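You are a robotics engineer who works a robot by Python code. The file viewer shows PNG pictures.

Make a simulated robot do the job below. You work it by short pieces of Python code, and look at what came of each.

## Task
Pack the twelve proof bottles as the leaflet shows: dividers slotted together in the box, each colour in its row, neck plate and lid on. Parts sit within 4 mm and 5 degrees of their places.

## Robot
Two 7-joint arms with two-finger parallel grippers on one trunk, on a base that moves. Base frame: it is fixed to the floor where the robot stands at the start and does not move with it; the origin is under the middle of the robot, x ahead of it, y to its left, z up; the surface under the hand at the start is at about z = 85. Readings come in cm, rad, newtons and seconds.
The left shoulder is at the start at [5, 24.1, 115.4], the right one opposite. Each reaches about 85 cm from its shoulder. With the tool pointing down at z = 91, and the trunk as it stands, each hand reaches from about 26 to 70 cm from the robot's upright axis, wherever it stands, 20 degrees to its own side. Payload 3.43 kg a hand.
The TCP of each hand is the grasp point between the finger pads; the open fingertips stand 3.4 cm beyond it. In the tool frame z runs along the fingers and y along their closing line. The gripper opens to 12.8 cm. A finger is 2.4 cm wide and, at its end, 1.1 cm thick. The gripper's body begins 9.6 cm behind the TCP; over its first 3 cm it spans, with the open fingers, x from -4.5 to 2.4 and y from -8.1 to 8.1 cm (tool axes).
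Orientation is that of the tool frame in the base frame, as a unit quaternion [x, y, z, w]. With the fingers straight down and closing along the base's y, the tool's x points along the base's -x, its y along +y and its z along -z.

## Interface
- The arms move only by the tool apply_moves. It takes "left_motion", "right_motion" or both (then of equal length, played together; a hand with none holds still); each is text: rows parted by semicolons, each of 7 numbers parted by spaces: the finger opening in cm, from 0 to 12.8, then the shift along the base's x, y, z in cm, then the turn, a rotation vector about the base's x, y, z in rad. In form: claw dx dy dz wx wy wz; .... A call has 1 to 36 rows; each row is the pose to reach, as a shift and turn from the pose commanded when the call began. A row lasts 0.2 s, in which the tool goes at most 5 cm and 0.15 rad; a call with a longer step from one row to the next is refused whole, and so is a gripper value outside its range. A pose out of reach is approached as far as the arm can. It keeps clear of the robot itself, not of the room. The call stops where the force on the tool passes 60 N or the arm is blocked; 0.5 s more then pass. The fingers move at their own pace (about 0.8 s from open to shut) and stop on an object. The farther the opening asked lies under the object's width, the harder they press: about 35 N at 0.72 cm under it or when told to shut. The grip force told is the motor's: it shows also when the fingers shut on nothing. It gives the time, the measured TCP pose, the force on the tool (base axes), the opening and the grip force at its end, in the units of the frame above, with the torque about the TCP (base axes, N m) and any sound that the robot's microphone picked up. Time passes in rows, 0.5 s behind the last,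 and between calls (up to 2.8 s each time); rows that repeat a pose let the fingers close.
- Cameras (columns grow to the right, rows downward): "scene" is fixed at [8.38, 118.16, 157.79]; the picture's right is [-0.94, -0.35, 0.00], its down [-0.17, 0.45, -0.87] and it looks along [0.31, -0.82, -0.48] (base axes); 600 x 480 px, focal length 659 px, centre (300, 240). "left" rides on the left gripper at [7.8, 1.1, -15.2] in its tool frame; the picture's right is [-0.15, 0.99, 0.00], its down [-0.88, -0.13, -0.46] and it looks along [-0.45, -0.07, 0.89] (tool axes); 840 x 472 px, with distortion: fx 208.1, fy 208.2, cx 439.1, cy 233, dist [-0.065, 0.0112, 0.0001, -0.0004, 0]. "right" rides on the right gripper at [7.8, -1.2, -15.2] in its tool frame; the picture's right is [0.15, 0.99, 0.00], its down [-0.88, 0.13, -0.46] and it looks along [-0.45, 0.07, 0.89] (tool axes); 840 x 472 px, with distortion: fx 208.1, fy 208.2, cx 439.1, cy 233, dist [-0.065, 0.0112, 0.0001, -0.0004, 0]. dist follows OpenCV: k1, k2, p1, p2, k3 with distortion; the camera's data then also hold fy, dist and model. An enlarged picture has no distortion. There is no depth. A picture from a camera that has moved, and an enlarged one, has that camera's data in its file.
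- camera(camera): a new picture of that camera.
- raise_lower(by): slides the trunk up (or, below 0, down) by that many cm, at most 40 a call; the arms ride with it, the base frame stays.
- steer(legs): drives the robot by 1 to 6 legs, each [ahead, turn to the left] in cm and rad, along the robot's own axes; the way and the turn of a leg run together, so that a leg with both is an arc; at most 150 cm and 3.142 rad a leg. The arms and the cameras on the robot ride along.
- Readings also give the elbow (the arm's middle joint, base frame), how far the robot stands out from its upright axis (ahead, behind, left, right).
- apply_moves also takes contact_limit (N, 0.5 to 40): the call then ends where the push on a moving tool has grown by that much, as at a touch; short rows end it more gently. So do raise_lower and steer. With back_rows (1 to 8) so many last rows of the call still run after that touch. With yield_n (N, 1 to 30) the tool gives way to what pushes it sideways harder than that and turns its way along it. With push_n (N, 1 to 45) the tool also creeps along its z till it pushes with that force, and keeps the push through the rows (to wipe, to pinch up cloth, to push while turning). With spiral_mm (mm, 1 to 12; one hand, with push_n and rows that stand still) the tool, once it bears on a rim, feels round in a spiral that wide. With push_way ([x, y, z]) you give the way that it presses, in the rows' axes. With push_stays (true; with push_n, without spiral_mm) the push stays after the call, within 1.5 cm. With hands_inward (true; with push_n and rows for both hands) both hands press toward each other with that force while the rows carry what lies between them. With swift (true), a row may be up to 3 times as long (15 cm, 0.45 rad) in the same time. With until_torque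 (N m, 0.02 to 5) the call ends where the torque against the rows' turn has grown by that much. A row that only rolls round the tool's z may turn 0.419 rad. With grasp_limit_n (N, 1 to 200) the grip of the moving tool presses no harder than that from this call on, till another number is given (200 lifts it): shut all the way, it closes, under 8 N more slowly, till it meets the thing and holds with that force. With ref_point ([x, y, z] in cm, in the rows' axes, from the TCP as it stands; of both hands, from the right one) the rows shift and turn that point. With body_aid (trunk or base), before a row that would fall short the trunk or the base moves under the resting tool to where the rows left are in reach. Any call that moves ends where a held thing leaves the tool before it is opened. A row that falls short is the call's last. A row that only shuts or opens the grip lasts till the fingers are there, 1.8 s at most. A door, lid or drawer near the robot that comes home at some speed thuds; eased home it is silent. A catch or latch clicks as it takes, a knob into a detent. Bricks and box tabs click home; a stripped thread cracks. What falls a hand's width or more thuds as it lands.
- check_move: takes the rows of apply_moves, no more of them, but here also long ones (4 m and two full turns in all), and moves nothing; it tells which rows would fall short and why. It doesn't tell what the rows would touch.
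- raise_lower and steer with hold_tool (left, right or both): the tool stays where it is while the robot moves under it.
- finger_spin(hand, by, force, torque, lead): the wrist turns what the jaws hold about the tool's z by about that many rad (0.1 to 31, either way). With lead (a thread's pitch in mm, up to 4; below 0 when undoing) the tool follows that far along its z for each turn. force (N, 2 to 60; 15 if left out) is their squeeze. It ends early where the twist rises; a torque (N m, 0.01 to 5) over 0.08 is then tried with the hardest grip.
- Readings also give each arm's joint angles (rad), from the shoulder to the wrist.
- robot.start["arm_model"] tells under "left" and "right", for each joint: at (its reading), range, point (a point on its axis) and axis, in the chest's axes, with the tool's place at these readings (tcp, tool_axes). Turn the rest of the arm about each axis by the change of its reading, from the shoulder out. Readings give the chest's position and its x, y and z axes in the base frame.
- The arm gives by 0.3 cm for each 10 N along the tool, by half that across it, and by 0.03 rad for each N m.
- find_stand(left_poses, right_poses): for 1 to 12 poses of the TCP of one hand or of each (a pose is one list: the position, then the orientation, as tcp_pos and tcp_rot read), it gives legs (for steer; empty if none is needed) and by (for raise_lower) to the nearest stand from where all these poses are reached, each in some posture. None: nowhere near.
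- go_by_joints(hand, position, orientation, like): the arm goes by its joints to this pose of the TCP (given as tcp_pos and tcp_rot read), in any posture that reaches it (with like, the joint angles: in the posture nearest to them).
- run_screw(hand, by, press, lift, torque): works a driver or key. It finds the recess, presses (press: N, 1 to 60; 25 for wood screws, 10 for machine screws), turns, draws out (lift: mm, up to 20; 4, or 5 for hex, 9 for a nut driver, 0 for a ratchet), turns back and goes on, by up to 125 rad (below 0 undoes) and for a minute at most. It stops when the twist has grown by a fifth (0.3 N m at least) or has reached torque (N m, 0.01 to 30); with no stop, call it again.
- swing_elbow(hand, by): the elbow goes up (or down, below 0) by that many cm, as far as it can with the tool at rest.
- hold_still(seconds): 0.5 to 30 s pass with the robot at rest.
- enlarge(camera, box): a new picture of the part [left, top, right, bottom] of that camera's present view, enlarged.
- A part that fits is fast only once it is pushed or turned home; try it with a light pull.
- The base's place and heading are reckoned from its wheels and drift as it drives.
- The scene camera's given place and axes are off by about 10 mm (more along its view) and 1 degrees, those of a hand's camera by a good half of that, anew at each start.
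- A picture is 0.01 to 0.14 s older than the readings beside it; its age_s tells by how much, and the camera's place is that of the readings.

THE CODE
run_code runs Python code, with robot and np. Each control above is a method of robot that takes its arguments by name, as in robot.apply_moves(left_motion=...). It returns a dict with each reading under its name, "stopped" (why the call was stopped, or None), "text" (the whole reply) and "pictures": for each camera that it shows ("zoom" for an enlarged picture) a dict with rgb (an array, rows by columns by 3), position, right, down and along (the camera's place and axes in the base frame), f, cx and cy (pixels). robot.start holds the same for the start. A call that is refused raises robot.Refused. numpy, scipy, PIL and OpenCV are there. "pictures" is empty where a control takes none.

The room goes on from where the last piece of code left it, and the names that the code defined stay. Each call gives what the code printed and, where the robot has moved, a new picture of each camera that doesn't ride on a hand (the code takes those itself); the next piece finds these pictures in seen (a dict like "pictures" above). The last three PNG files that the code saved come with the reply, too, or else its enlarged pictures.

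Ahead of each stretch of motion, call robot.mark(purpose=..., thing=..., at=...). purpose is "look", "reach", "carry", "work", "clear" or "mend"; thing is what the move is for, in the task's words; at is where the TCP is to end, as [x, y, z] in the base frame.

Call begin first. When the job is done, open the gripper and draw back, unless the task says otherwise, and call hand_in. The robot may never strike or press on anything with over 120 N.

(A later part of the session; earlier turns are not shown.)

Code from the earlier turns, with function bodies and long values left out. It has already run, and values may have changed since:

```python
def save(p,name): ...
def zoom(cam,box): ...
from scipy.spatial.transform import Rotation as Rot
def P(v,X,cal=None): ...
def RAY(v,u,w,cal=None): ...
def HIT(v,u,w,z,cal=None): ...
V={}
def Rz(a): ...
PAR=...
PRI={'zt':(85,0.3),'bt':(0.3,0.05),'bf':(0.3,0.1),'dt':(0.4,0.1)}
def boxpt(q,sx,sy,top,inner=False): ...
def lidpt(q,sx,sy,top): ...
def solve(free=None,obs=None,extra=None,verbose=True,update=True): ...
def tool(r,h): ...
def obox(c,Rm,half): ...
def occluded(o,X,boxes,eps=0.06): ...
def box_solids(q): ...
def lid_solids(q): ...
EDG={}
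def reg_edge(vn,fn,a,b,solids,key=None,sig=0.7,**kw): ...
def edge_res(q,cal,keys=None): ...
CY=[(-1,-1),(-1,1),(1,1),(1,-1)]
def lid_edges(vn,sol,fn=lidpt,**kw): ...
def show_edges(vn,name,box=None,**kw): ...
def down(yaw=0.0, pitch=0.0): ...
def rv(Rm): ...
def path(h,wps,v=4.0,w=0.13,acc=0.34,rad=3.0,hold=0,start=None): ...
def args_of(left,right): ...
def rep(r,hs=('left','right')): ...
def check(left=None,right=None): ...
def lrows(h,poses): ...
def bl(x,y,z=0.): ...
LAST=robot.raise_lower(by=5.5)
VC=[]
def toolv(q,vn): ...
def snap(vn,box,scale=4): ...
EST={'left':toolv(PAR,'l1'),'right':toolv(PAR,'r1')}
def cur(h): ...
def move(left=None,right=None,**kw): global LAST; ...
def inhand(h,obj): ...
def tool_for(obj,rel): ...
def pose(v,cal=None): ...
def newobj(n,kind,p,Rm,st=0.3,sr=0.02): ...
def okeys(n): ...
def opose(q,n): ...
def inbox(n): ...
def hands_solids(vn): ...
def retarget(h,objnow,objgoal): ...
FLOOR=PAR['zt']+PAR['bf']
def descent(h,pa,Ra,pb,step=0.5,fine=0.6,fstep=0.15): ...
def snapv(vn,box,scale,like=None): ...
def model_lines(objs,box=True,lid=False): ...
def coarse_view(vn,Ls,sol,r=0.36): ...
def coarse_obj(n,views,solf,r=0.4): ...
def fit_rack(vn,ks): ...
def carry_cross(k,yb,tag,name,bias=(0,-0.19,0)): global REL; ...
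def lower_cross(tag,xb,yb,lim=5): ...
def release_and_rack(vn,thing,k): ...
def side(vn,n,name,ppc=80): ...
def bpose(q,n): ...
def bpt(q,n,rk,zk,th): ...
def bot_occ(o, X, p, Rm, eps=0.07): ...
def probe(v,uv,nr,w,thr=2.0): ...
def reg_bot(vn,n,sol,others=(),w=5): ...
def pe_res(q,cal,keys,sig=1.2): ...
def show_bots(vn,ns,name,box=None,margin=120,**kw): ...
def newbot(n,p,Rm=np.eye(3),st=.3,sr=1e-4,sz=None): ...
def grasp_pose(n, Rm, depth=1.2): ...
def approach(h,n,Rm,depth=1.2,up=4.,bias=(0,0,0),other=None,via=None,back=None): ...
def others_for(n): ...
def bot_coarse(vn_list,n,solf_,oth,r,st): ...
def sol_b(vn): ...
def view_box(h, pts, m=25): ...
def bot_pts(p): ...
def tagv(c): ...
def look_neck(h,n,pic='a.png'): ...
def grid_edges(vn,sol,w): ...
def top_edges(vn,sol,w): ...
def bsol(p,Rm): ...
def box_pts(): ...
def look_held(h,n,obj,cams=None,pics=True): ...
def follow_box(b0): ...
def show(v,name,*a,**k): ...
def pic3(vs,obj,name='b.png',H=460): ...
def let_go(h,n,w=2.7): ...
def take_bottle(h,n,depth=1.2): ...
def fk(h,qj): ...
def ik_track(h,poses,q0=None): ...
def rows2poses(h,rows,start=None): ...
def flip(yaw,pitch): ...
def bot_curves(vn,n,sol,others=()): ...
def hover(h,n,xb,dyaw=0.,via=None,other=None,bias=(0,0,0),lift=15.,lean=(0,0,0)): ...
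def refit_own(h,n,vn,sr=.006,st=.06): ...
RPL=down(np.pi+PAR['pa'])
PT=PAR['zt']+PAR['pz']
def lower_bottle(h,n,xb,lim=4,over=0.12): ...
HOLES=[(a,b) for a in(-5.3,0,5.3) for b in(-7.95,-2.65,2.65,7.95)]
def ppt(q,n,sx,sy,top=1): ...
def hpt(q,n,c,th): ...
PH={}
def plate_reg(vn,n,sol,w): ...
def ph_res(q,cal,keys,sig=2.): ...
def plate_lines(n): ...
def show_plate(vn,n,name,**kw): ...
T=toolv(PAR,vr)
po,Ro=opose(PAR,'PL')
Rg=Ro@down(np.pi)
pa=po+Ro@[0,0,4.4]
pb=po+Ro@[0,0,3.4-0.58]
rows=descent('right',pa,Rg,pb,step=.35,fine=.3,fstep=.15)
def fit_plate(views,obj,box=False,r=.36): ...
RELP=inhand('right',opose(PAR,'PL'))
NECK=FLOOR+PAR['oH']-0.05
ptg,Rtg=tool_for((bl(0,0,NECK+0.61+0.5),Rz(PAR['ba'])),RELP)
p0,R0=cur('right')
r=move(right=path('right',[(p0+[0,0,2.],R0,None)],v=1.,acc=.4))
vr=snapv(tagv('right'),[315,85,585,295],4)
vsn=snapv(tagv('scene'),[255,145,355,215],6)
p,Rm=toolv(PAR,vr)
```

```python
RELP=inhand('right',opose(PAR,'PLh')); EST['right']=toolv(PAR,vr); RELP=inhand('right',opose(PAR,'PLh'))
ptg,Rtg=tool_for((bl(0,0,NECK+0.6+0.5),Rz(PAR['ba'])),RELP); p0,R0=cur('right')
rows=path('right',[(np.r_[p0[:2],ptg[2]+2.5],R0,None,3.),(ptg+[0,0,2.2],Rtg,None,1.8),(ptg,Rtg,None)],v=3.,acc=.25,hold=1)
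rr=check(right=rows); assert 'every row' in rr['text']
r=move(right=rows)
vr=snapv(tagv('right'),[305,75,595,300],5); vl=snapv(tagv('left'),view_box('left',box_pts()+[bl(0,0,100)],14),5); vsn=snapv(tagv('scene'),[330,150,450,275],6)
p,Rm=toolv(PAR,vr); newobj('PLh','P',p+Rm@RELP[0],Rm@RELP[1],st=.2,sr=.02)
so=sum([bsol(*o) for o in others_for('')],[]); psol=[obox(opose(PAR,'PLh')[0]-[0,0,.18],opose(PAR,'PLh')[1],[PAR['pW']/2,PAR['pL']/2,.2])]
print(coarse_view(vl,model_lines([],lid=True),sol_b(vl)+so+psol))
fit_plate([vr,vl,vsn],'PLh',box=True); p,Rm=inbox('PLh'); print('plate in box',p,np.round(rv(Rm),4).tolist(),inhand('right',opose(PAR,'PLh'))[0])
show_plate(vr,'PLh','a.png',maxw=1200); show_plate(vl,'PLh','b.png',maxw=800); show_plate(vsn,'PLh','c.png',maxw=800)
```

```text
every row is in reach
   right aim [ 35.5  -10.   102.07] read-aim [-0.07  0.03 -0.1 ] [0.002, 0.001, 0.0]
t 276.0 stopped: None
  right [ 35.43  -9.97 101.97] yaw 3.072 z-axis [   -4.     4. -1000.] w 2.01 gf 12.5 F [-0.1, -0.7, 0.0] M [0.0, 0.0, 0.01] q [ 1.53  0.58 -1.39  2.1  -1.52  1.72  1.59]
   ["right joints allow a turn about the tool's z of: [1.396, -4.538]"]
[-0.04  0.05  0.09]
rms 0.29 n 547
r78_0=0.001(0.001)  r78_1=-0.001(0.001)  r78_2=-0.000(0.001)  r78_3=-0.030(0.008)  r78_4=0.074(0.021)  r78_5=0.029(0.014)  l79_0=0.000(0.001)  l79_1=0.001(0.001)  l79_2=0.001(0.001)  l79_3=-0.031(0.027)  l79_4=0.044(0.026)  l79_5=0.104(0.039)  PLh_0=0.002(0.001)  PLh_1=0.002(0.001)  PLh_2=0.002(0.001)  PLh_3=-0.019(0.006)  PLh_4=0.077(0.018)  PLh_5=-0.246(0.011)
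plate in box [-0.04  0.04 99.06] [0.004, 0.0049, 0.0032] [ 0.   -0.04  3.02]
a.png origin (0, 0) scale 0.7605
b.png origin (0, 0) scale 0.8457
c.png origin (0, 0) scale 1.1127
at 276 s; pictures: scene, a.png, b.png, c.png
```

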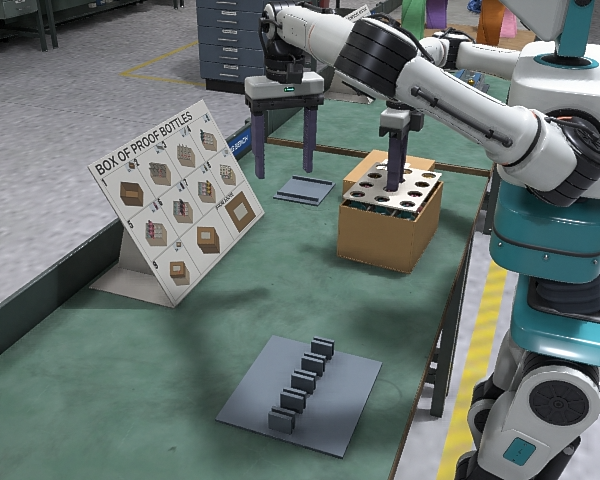

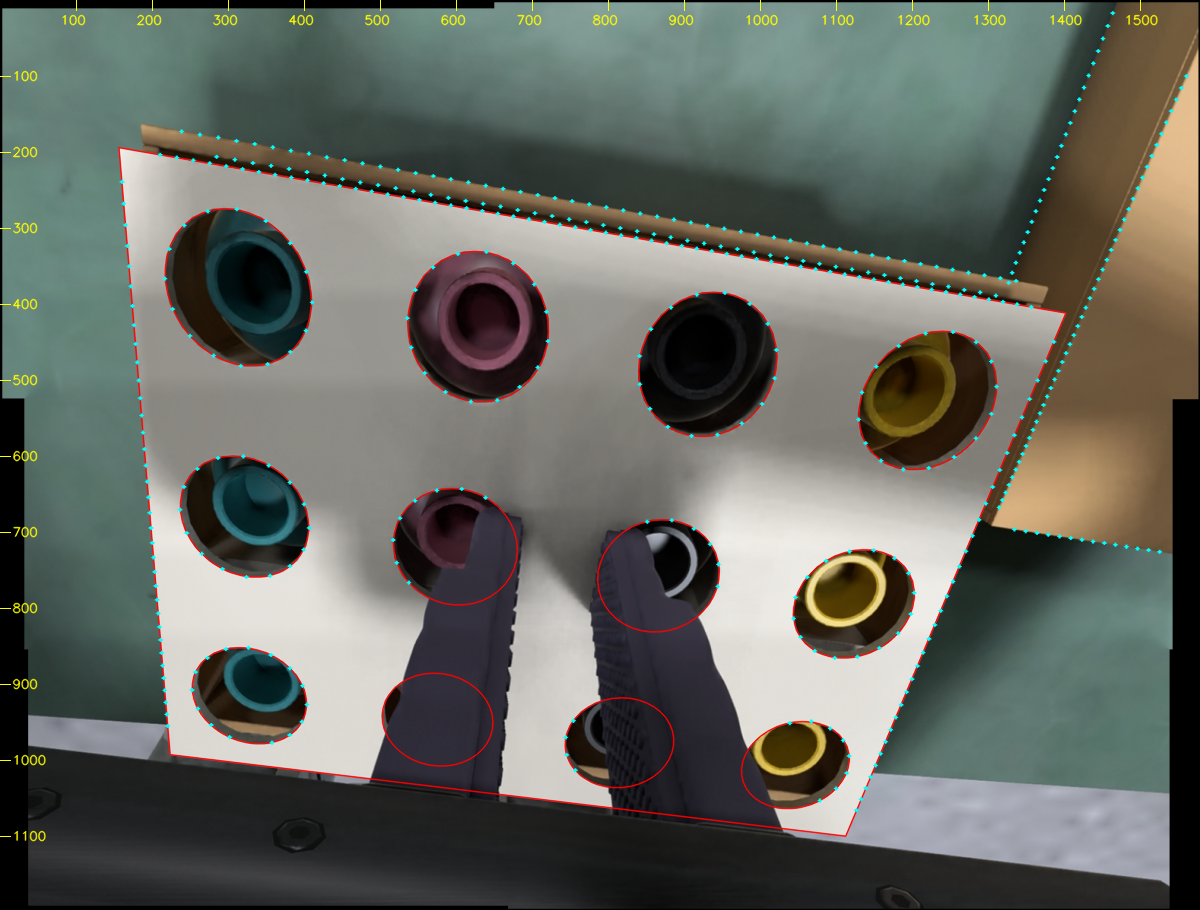

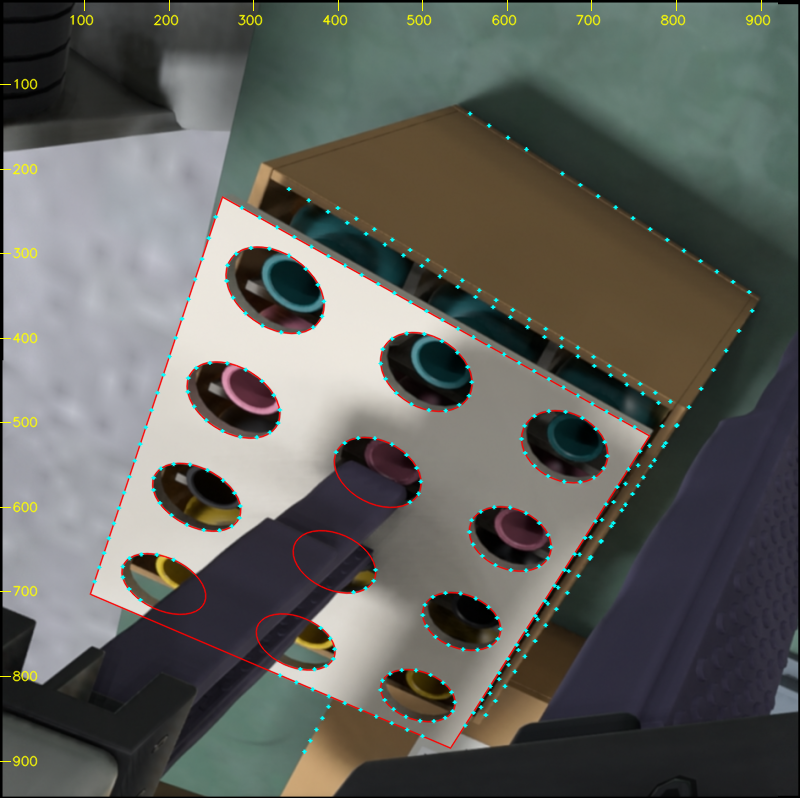

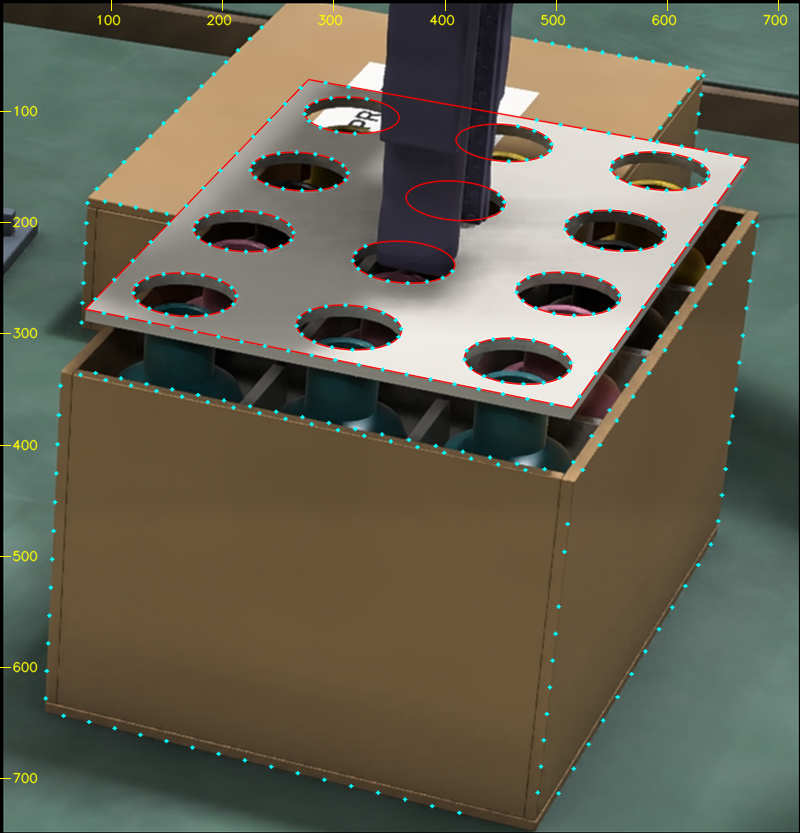

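```python
EST['right']=toolv(PAR,vr); on=opose(PAR,'PLh'); print(EST['right'][0])
pb,Rb=retarget('right',on,(bl(0,0,on[0][2]-0.36),Rz(PAR['ba'])))
p0,R0=cur('right'); d=pb-p0; w_=rv(Rb@R0.T)
rows=np.array([np.r_[0,d*[1,1,.5],w_],np.r_[0,d,w_],np.r_[0,d,w_],np.r_[0,d,w_],np.r_[3.2,d,w_],np.r_[3.2,d,w_]]); print(rows[1])
r=move(right=rows)
vr=snapv(tagv('right'),[305,75,595,300],5); vl=snapv(tagv('left'),view_box('left',box_pts()+[bl(0,0,100)],14),5); vsn=snapv(tagv('scene'),[330,150,450,275],6)
show(V[vr],'a.png',maxw=1100); show(V[vl],'b.png',maxw=800); show(V[vsn],'c.png',maxw=800)
```

```text
[ 35.46  -9.96 102.12]
[ 0.    0.03 -0.03 -0.36 -0.   -0.   -0.  ]
   right aim [ 35.48 -10.   101.76] read-aim [0.02 0.12 0.13] [-0.002, -0.0, -0.005]
t 277.5 stopped: None
  right [ 35.5   -9.88 101.89] yaw 3.064 z-axis [   -0.    -2. -1000.] w 3.24 gf 0.4 F [0.2, 0.2, 3.1] M [0.05, 0.04, 0.04] q [ 1.53  0.58 -1.4   2.1  -1.53  1.72  1.6 ]
   ['left_mean force: [-0.1, 0.01, -0.23]', 'right_mean force: [-0.35, -0.43, 2.82]', "right joints allow a turn about the tool's z of: [1.396, -4.538]"]
a.png origin (0, 0) scale 0.6971
b.png origin (0, 0) scale 0.8466
c.png origin (0, 0) scale 1.1127
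at 278 s; pictures: scene, a.png, b.png, c.png
```

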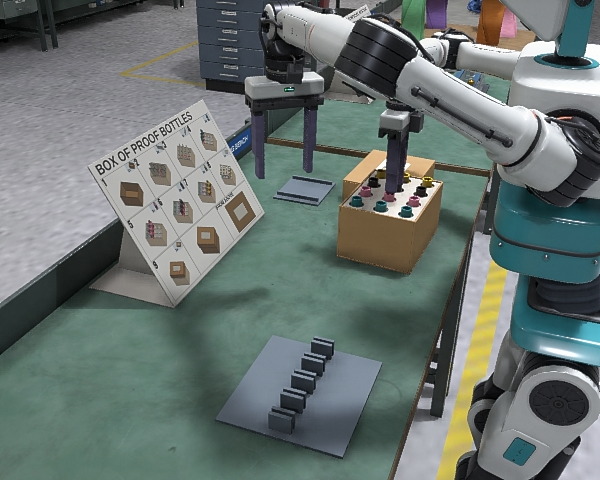

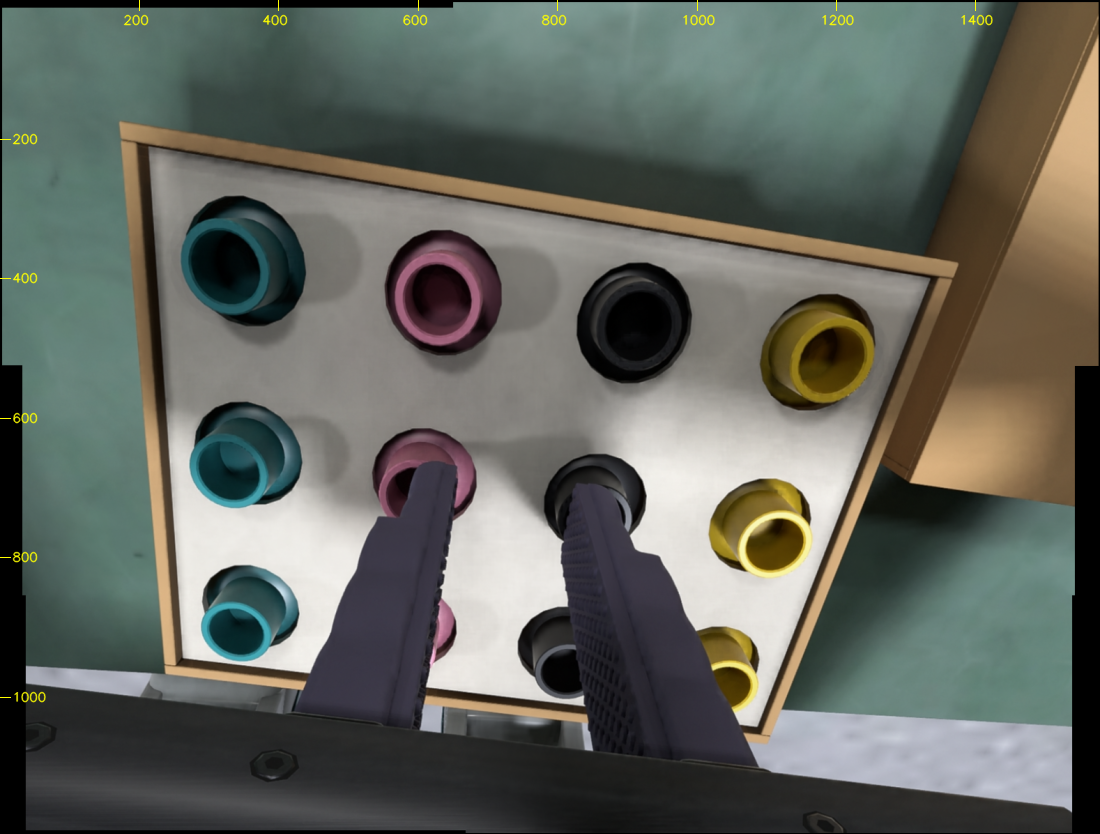

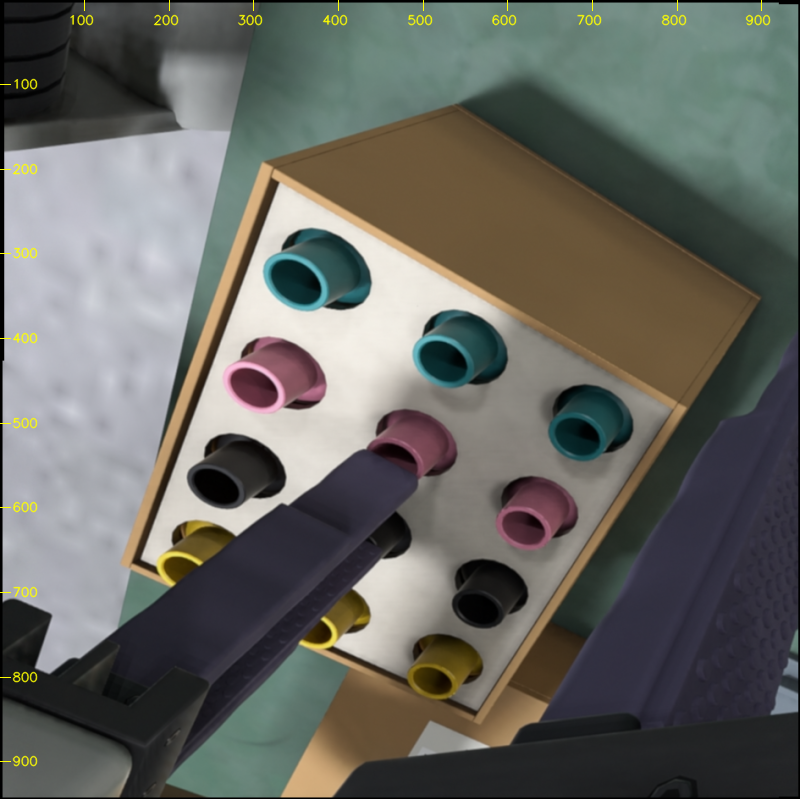

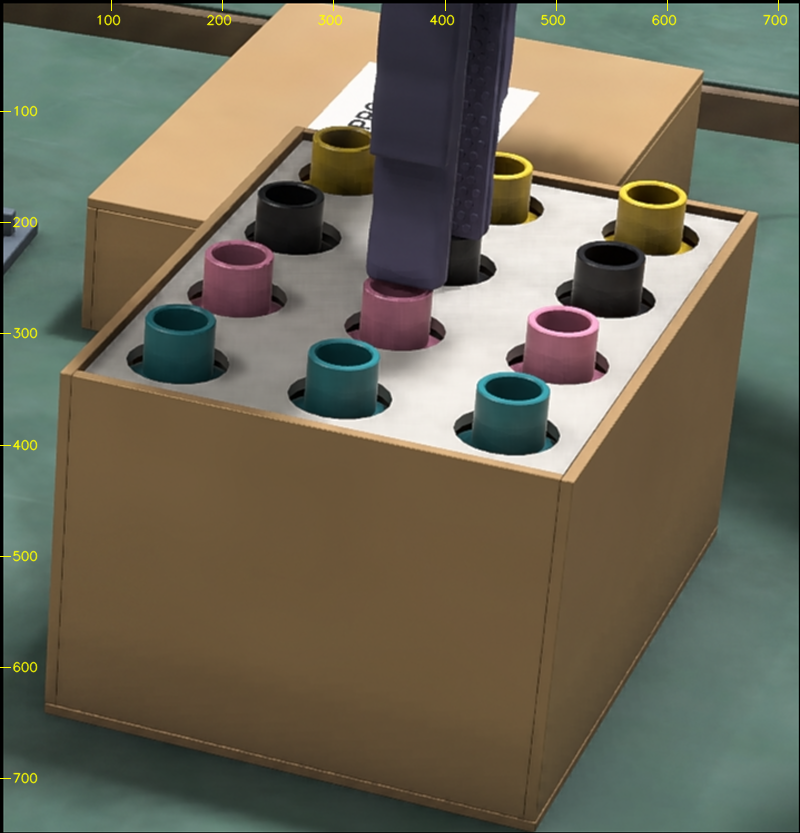

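```python
newobj('PLb','P',bl(0,0,FLOOR+11.37),Rz(PAR['ba']),st=.2,sr=.02)
fit_plate([vr,vl,vsn],'PLb',box=True); p,Rm=inbox('PLb'); print('plate in box',p-[0,0,FLOOR],np.round(rv(Rm),4).tolist())
EST['right']=toolv(PAR,vr); EST['left']=toolv(PAR,vl)
def lid_hands(c,yaw,ztip,gap=0.,lean=0.):
    # c: middle of the lid (x,y); fingers' edges stand 'gap' off its short sides
    out={}
    for h,s in (('left',1),('right',-1)):
        Rm=down(yaw-s*np.pi/2,lean); out[h]=(np.r_[c[:2],ztip+3.5]+Rz(yaw)@[0,s*(PAR['lL']/2+1.2+gap),0],Rm)
    return out
LT=PAR['zt']+PAR['lH']; LC=np.array([PAR['lx'],PAR['ly']]); BC=np.array([PAR['bx'],PAR['by']])
seq=[lid_hands(LC,PAR['la'],101,1),lid_hands(LC,PAR['la'],LT-3),lid_hands(LC,PAR['la'],LT-3+15),lid_hands(BC,PAR['ba'],LT-3+15),lid_hands(BC,PAR['ba'],LT-3+8.3)]
P7=lambda T:list(map(float,np.r_[T[0],Rot.from_matrix(T[1]).as_quat()]))
fs=robot.find_stand(left_poses=[P7(s['left']) for s in seq],right_poses=[P7(s['right']) for s in seq]); print(fs['text'])
def unwrap(rr):
    for i in range(1,len(rr)):
        v_=rr[i,4:]; n=np.linalg.norm(v_)
        if n>1e-6:
            alt=v_*(1-2*np.pi/n)
            if np.linalg.norm(alt-rr[i-1,4:])<np.linalg.norm(v_-rr[i-1,4:]): rr[i,4:]=alt
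    return rr
for tb in (-.25,-.33,-.4,-.47,-.55):
    D=Rz(-tb); print(tb,end=' ')
    check(left=lrows('left',[(D@s['left'][0],D@s['left'][1]) for s in seq]),right=unwrap(lrows('right',[(D@s['right'][0],D@s['right'][1]) for s in seq])))
save(zoom('scene',[400,200,600,480]),'a.png'); print(LAST['stands out'])
```

```text
rms 0.49 n 402
r81_0=0.005(0.001)  r81_1=-0.000(0.001)  r81_2=-0.002(0.000)  r81_3=0.162(0.008)  r81_4=-0.066(0.013)  r81_5=-0.109(0.009)  l82_0=0.000(0.001)  l82_1=0.001(0.001)  l82_2=0.000(0.001)  l82_3=-0.026(0.029)  l82_4=-0.042(0.025)  l82_5=0.084(0.041)  PLb_0=0.002(0.001)  PLb_1=0.001(0.001)  PLb_2=-0.001(0.001)  PLb_3=0.036(0.005)  PLb_4=-0.055(0.008)  PLb_5=0.015(0.008)
plate in box [ 0.04 -0.05 11.38] [0.0016, 0.0013, -0.001]
legs: [[0.0, -1.571], [22.5, 0.0], [0.0, 1.571]]
by: 0.0
-0.25 left hand would fall short: row 2, 3 (row 2: the arm would meet the robot's body; short by 5.8 cm and 0.0 rad; another posture of the arm reaches the last pose; with body_aid the robot looks for a place from which the rows are in reach)
-0.33 every row is in reach
-0.4 every row is in reach
-0.47 every row is in reach
-0.55 every row is in reach
[57.4, 28.0, 42.6, 45.6]
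at 278 s; pictures: scene, a.png
```

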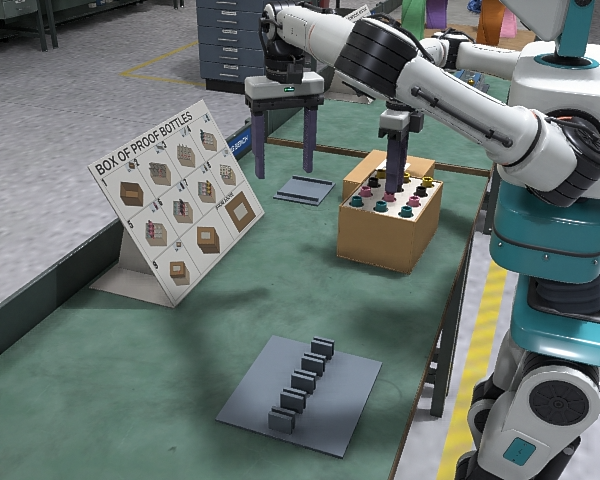

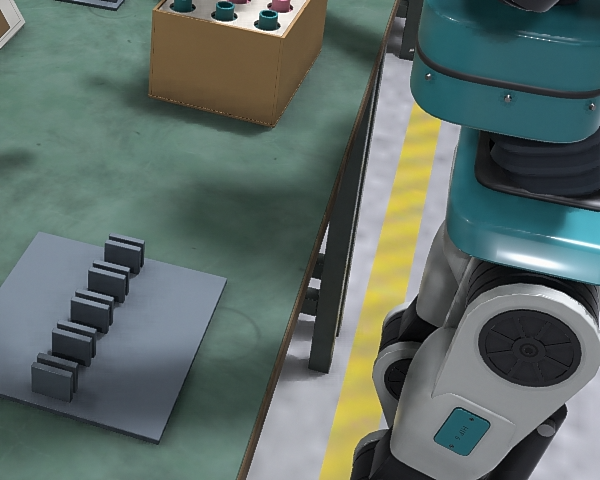

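```python
za=zoom('scene',[400,200,600,480]); va=dict(cam='scene',name='sa',rgb=za['rgb'],f=za['f'],cx=za['cx']-.5,cy=za['cy']-.5,pos0=V['s0']['pos0'],R0=V['s0']['R0'])
print('leg feet',HIT(va,322,372,0),HIT(va,408,58,0),'yellow line',HIT(va,385,250,0),'edge',HIT(va,240,478,PAR['zt']),HIT(va,385,30,PAR['zt']))
for y in (8,12,16): 
    for uv in [(410,85),(447,225),(373,375)]:
        o_,d=RAY(va,*uv); print(y,uv,o_+d*(y-o_[1])/d[1],end=' | ')
    print()
snap('r90',[100,0,840,472],1.5); snap('l90',[0,0,500,400],2)
show(V['l90'],'a.png',maxw=1100,gain=1.3); show(V['r1'],'b.png',box=(1300,0,3100,600),gain=1.3); show(V['l2'],'c.png',box=(0,0,1400,1800),maxw=900,gain=1.3)
```

```text
leg feet [ 22.46 -51.15   0.  ] [  22.89 -186.97    0.  ] yellow line [ 16.47 -93.84   0.  ] edge [19.11 53.72 84.88] [ 19.45 -29.69  84.88]
8 (410, 85) [13.38  8.   97.56] | 8 (447, 225) [ 6.91  8.   81.11] | 8 (373, 375) [11.71  8.   56.97] | 
12 (410, 85) [13.23 12.   99.74] | 12 (447, 225) [ 6.99 12.   83.89] | 12 (373, 375) [11.61 12.   60.64] | 
16 (410, 85) [ 13.07  16.   101.92] | 16 (447, 225) [ 7.07 16.   86.68] | 16 (373, 375) [11.52 16.   64.32] | 
a.png origin (0, 0) scale 1.028
b.png origin (1300, 0) scale 0.8333
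c.png origin (0, 0) scale 0.6429
at 278 s; pictures: a.png, b.png, c.png
```

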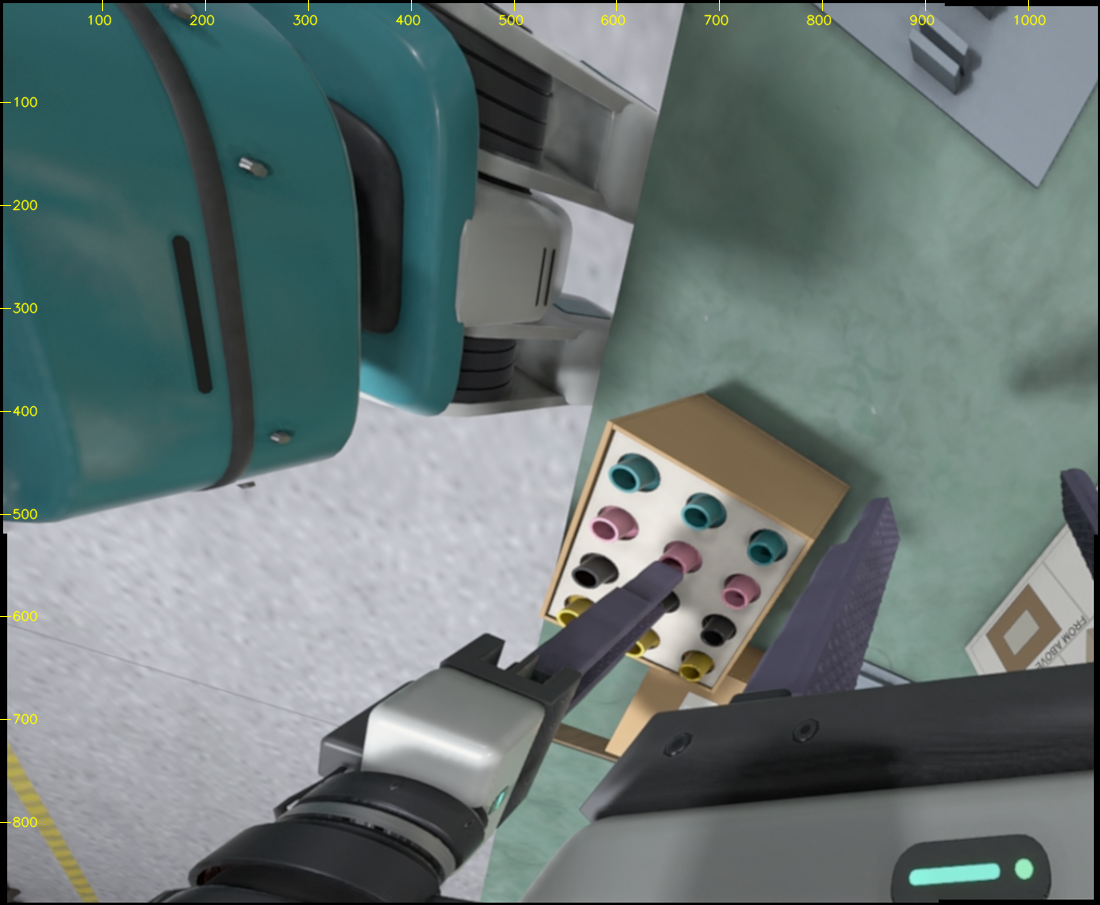

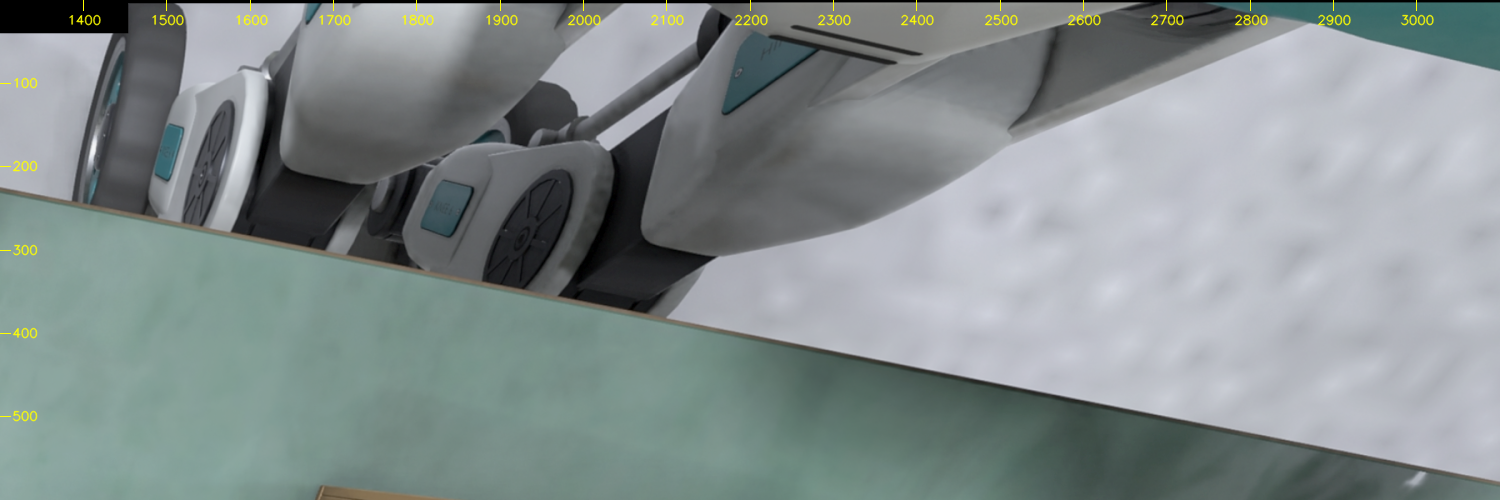

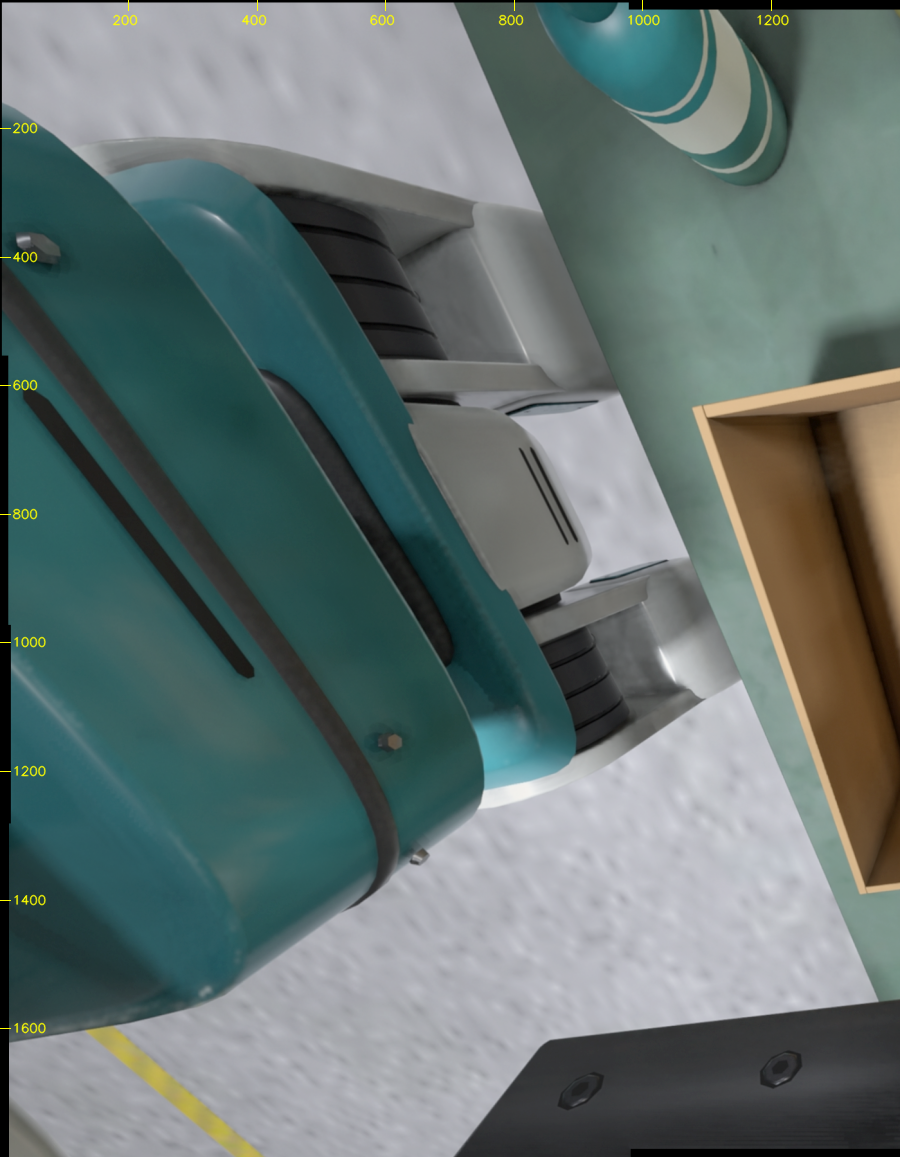

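```python
p0,R0=cur('right')
robot.mark(purpose='clear',thing='neck plate',at=list(map(float,p0+[0,0,5])))
r=move(right=path('right',[(p0+[0,0,1.5],R0,3.2,1),(p0+[0,0,5],R0,8.3)],v=2.5),grasp_limit_n=200)
robot.mark(purpose='reach',thing='lid',at=list(map(float,seq[1]['right'][0])))
PRE={h:tool(LAST,h) for h in EST}; PREB=LAST['robot x, y, heading']
LAST=robot.steer(legs=[[0,-0.4]]); rep(LAST); print(LAST['robot x, y, heading'],LAST['chest position'],LAST['chest axes'])
vr=snapv(tagv('right'),[100,20,840,330],3); vl=snapv(tagv('left'),[60,20,640,330],3)
ln=[[boxpt(PAR,*c,t) for c in CY+CY[:1]] for t in(0,1)]+[[lidpt(PAR,*c,t) for c in CY+CY[:1]] for t in(0,1)]
show(V[vr],'a.png',lines=ln,maxw=1300); show(V[vl],'b.png',lines=ln,maxw=1300)
```

```text
right aim [ 35.54 -10.07 106.86] read-aim [-0.12  0.02 -0.17] [-0.005, -0.001, -0.001]
t 278.7 stopped: None
  right [ 35.42 -10.05 106.69] yaw 3.062 z-axis [   -0.    -2. -1000.] w 8.25 gf 0.1 F [-0.1, -0.1, 0.4] M [-0.01, 0.03, -0.03] q [ 1.63  0.57 -1.35  2.07 -1.4   1.77  1.6 ]
   ["right joints allow a turn about the tool's z of: [1.396, -4.538]"]
t 280.4 stopped: None
  left [ 52.51  -6.45 112.11] yaw -1.247 z-axis [    6.    -2. -1000.] w 8.04 gf 0.1 F [0.5, 0.5, -0.2] M [0.03, 0.0, 0.0] q [ 2.12  0.44 -1.98  1.41  2.08 -1.51  0.  ]
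  right [ 29.02 -22.77 106.72] yaw 2.671 z-axis [    2.    -0. -1000.] w 8.25 gf 0.1 F [0.3, -0.2, 0.0] M [0.0, -0.02, 0.02] q [ 1.63  0.57 -1.35  2.07 -1.4   1.77  1.6 ]
[-0.14, -0.09, -0.387] [-0.04, 0.01, 122.01] [[0.9246, -0.381, 0.0], [0.381, 0.9246, -0.0005], [0.0001, 0.0004, 1.0]]
a.png origin (0, 0) scale 0.5354
b.png origin (0, 0) scale 0.6771
at 280 s; pictures: scene, a.png, b.png
```

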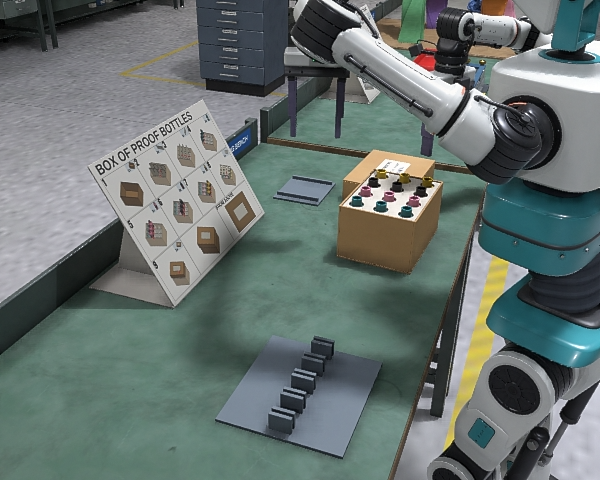

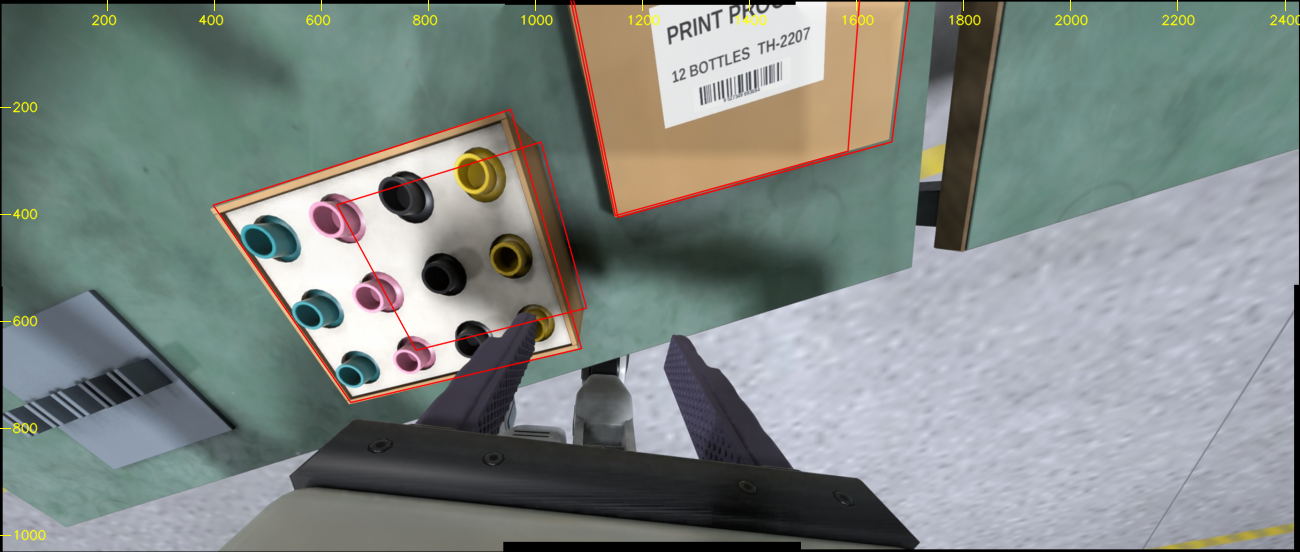

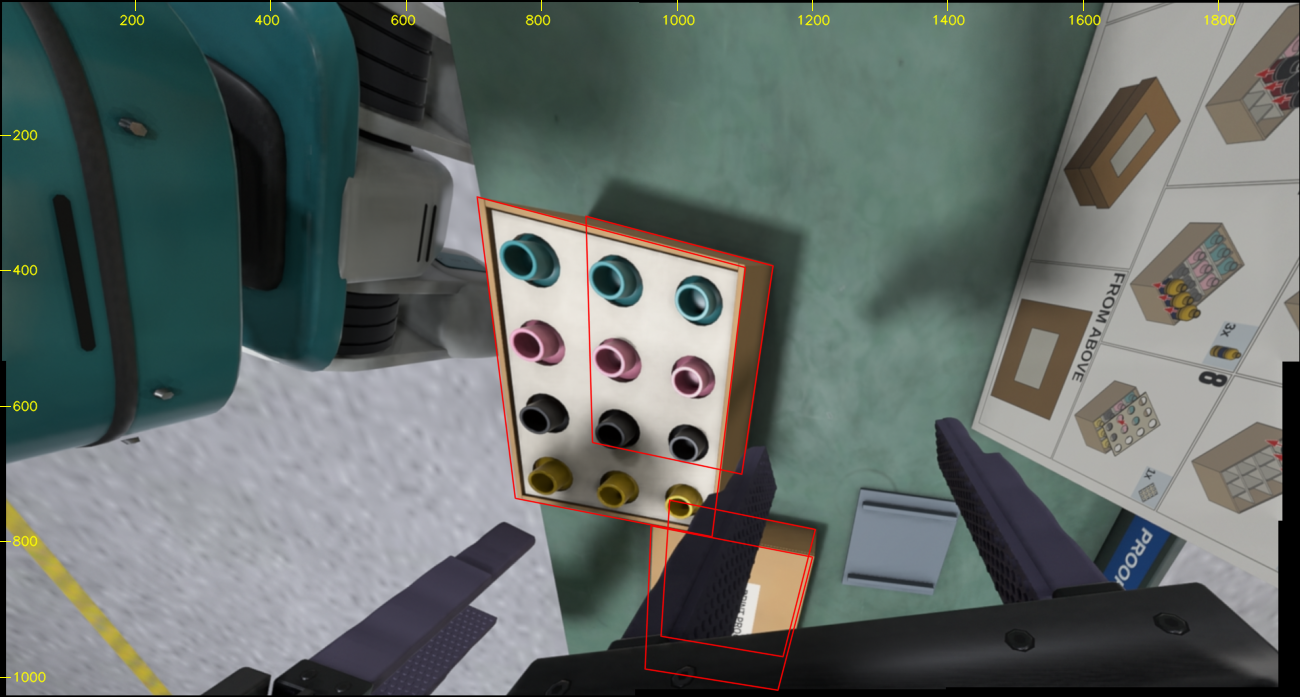

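```python
def fit_views(views,r=.48,extra_sol=()):
    so=sum([bsol(*o) for o in others_for('')],[])+list(extra_sol)
    for vn in views:
        if vn in VC:
            Ls=model_lines([],lid=True)+[(lidpt(PAR,*CY[i],0),lidpt(PAR,*CY[(i+1)%4],0)) for i in range(4)]
            print(vn,coarse_view(vn,Ls,sol_b(vn)+so,r=r),end=' ')
    for w in (6,4,3):
        for vn in views: grid_edges(vn,sol_b(vn)+so,w); lid_edges(vn,sol_b(vn)+so,w=w)
        keys=[k for k in EDG if k[0] in views]
        solve(sum([okeys(v) for v in views if v in VC],[]),obs=[],extra=[lambda q,cal:edge_res(q,cal,keys)],verbose=w==3)
for vn in (vr,vl):
    for i in range(6): PRI[f'{vn}_{i}']=(0,.004 if i<3 else .25)
fit_views([vr,vl]); EST['right']=toolv(PAR,vr); EST['left']=toolv(PAR,vl); print(EST['left'][0],EST['right'][0])
ZT=LT-2.6; A=lid_hands(LC,PAR['la'],101.5,.9); B=lid_hands(LC,PAR['la'],ZT,.9)
robot.mark(purpose='reach',thing='lid',at=list(map(float,B['right'][0])))
ws={h:path(h,[(A[h][0],A[h][1],9.,2.),(B[h][0],B[h][1],9.)],v=3.4,w=.135,hold=1) for h in EST}
print({h:len(ws[h]) for h in ws}); rr=check(**ws); assert 'every row' in rr['text']
r=move(**ws)
vr=snapv(tagv('right'),[230,60,660,330],4); vl=snapv(tagv('left'),[200,0,680,330],4); vsn=snapv(tagv('scene'),[330,140,450,275],5)
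for vn in (vr,vl):
    for i in range(6): PRI[f'{vn}_{i}']=(0,.003 if i<3 else .2)
fit_views([vr,vl]); 
for h,vn in (('left',vl),('right',vr)):
    EST[h]=toolv(PAR,vn); print(h,EST[h][0],EST[h][0]-B[h][0],np.round(rv(EST[h][1]@B[h][1].T),4).tolist())
show_edges(vr,'a.png',maxw=1000); show_edges(vl,'b.png',maxw=1000)
```

```text
r84 [-0.   -0.3  -0.06] l85 [-0.06 -0.06 -0.  ] rms 0.61 n 64
r84_0=0.001(0.001)  r84_1=0.001(0.002)  r84_2=-0.007(0.001)  r84_3=-0.052(0.034)  r84_4=-0.268(0.024)  r84_5=-0.037(0.025)  l85_0=0.003(0.002)  l85_1=0.003(0.002)  l85_2=-0.008(0.001)  l85_3=0.049(0.042)  l85_4=-0.225(0.047)  l85_5=0.023(0.056)
[ 52.42  -6.91 111.98] [ 28.9  -22.94 106.69]
{'left': 14, 'right': 17}
every row is in reach
   left aim [ 43.55 -24.63  91.12] read-aim [0.15 0.31 0.02] [-0.002, -0.004, 0.009]
   right aim [ 41.64 -51.34  91.12] read-aim [ 0.14  0.27 -0.03] [-0.004, 0.002, 0.008]
t 284.0 stopped: None
  left [ 43.7  -24.32  91.14] yaw -1.633 z-axis [    4.    -2. -1000.] w 8.93 gf 0.1 F [0.1, -0.7, -1.0] M [0.0, 0.05, 0.01] q [ 1.69 -0.11 -2.03  1.1   1.9  -1.21 -0.12]
  right [ 41.78 -51.07  91.09] yaw 1.507 z-axis [   -2.    -4. -1000.] w 9.04 gf 0.1 F [0.4, -0.3, -0.6] M [-0.03, 0.0, 0.02] q [ 1.38  0.67 -1.46  1.1  -1.7   1.49  1.67]
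   ["left joints allow a turn about the tool's z of: [2.793, -3.316]", "right joints allow a turn about the tool's z of: [1.222, -4.538]"]
r86 [-0.18 -0.3  -0.06] l87 [-0.   -0.36 -0.12] rms 1.04 n 30
r86_0=-0.000(0.003)  r86_1=0.001(0.003)  r86_2=-0.003(0.003)  r86_3=-0.015(0.200)  r86_4=-0.277(0.081)  r86_5=-0.100(0.144)  l87_0=0.008(0.001)  l87_1=0.000(0.001)  l87_2=-0.008(0.001)  l87_3=-0.088(0.021)  l87_4=-0.411(0.049)  l87_5=-0.199(0.091)
left [ 43.46 -24.65  91.01] [-0.09 -0.03 -0.11] [0.0047, -0.0037, -0.001]
right [ 41.7  -51.4   91.09] [ 0.07 -0.06 -0.03] [-0.004, 0.0046, 0.0036]
a.png origin (0, 0) scale 0.5227
b.png origin (0, 0) scale 0.4606
at 284 s; pictures: scene, a.png, b.png
```

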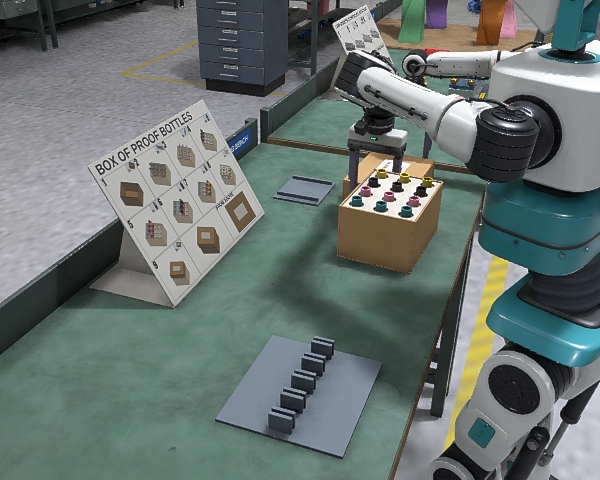

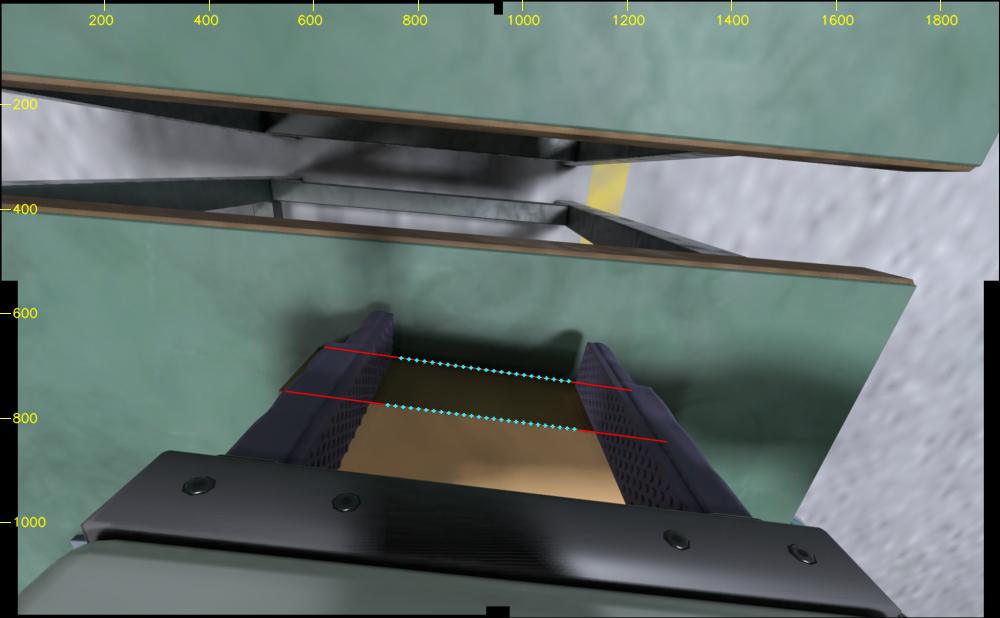

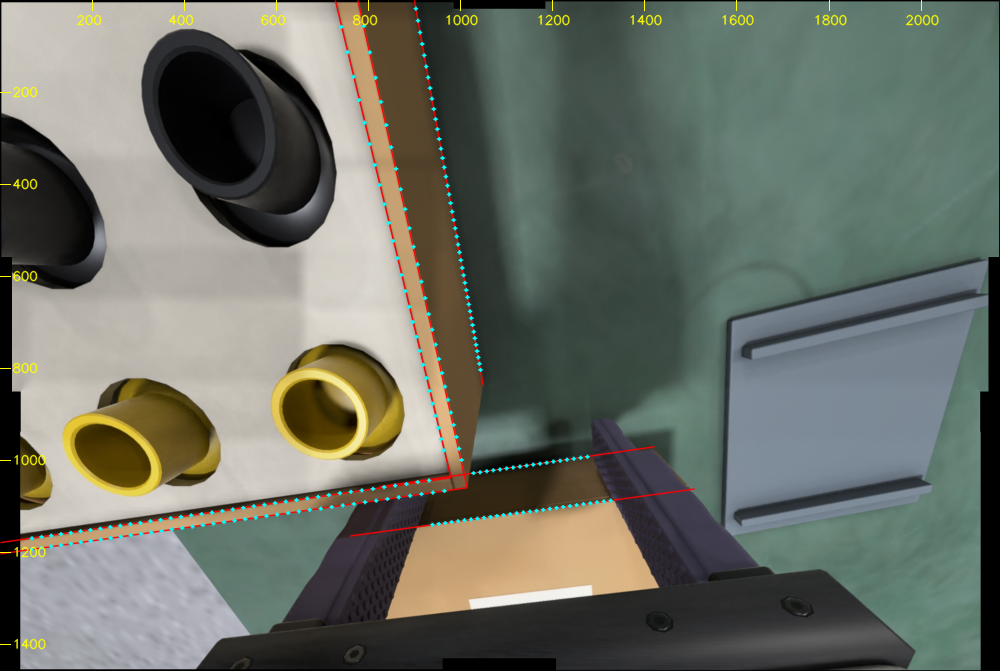

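```python
ODO=Rz(0.008)   # model axes -> the wheels' reckoning
def toodo(rows):
    rows=np.array(rows,float).copy(); rows[:,1:4]=rows[:,1:4]@ODO.T; rows[:,4:]=rows[:,4:]@ODO.T; return rows
C=lid_hands(LC,PAR['la'],ZT,.3)
ws={}
for h in EST:
    p0,R0=cur(h); d=C[h][0]-p0; d[2]=0; w_=rv(C[h][1]@R0.T)*[.5,.5,1]
    ws[h]=np.array([np.r_[7.,d*.4,w_*.4],np.r_[5.5,d*.8,w_*.8],np.r_[5.5,d,w_]])
r=move(**ws)
mid=(EST['left'][0]+EST['right'][0])/2; ref=ODO@(mid-EST['right'][0]); print(ref)
still=np.array([[5.5,0,0,0,0,0,0]]*6,float)
r=robot.apply_moves(**args_of(still,still),hands_inward=True,push_n=12,ref_point=list(map(float,ref))); LAST=r; print(r['text'])
```

```text
left aim [ 43.51 -25.23  91.01] read-aim [0.3  0.4  0.13] [-0.002, -0.001, 0.006]
   right aim [ 41.68 -50.74  91.09] read-aim [-0.06  0.25  0.06] [0.0, -0.007, 0.005]
t 284.9 stopped: None
  left [ 43.81 -24.83  91.14] yaw -1.636 z-axis [    3.    -0. -1000.] w 5.55 gf 0.1 F [-0.4, -0.7, 0.0] M [0.01, 0.0, 0.01] q [ 1.68 -0.13 -2.03  1.06  1.9  -1.22 -0.13]
  right [ 41.62 -50.49  91.15] yaw 1.504 z-axis [    4.    -2. -1000.] w 5.47 gf 0.0 F [-0.5, -0.8, 0.2] M [-0.01, 0.0, -0.01] q [ 1.37  0.68 -1.46  1.14 -1.7   1.48  1.7 ]
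   ["left joints allow a turn about the tool's z of: [2.793, -3.316]", "right joints allow a turn about the tool's z of: [1.222, -4.712]"]
[ 0.81 12.76 -0.04]
time: 286.3
left_tcp_pos: [43.72, -25.28, 91.21]
left_tcp_rot: [0.731, 0.682, 0.006, -0.004]
left_ft_force: [0.0, 11.8, 2.5]
left_mean force: [-0.24, 10.12, 2.39]
left_moment: [0.12, 0.02, -0.34]
left_gripper_width: 5.58
left_grasp_force: 0.4
left_joint angles: [1.663, -0.159, -2.021, 1.011, 1.906, -1.248, -0.159]
left_elbow: [39.28, 2.55, 124.28]
right_tcp_pos: [41.6, -50.21, 91.15]
right_tcp_rot: [-0.68, 0.733, -0.007, -0.002]
right_ft_force: [0.4, -11.8, -0.3]
right_mean force: [-0.17, -9.82, -0.19]
right_moment: [-0.15, -0.01, -0.05]
right_gripper_width: 5.47
right_grasp_force: 0.0
right_joint angles: [1.374, 0.684, -1.464, 1.159, -1.716, 1.489, 1.726]
right_elbow: [11.3, -50.38, 117.49]
left joints allow a turn about the tool's z of: [2.793, -3.142]
right joints allow a turn about the tool's z of: [1.222, -4.712]
trunk travel left (down, up): [-39.1, 1.0]
robot x, y, heading: [-0.14, -0.09, -0.387]
stands out: [64.4, 28.0, 29.9, 48.4]
chest position: [0.05, -0.01, 121.99]
chest axes: [[0.9244, -0.3814, 0.0002], [0.3814, 0.9244, -0.0001], [-0.0002, 0.0002, 1.0]]
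at 286 s; pictures: scene
```

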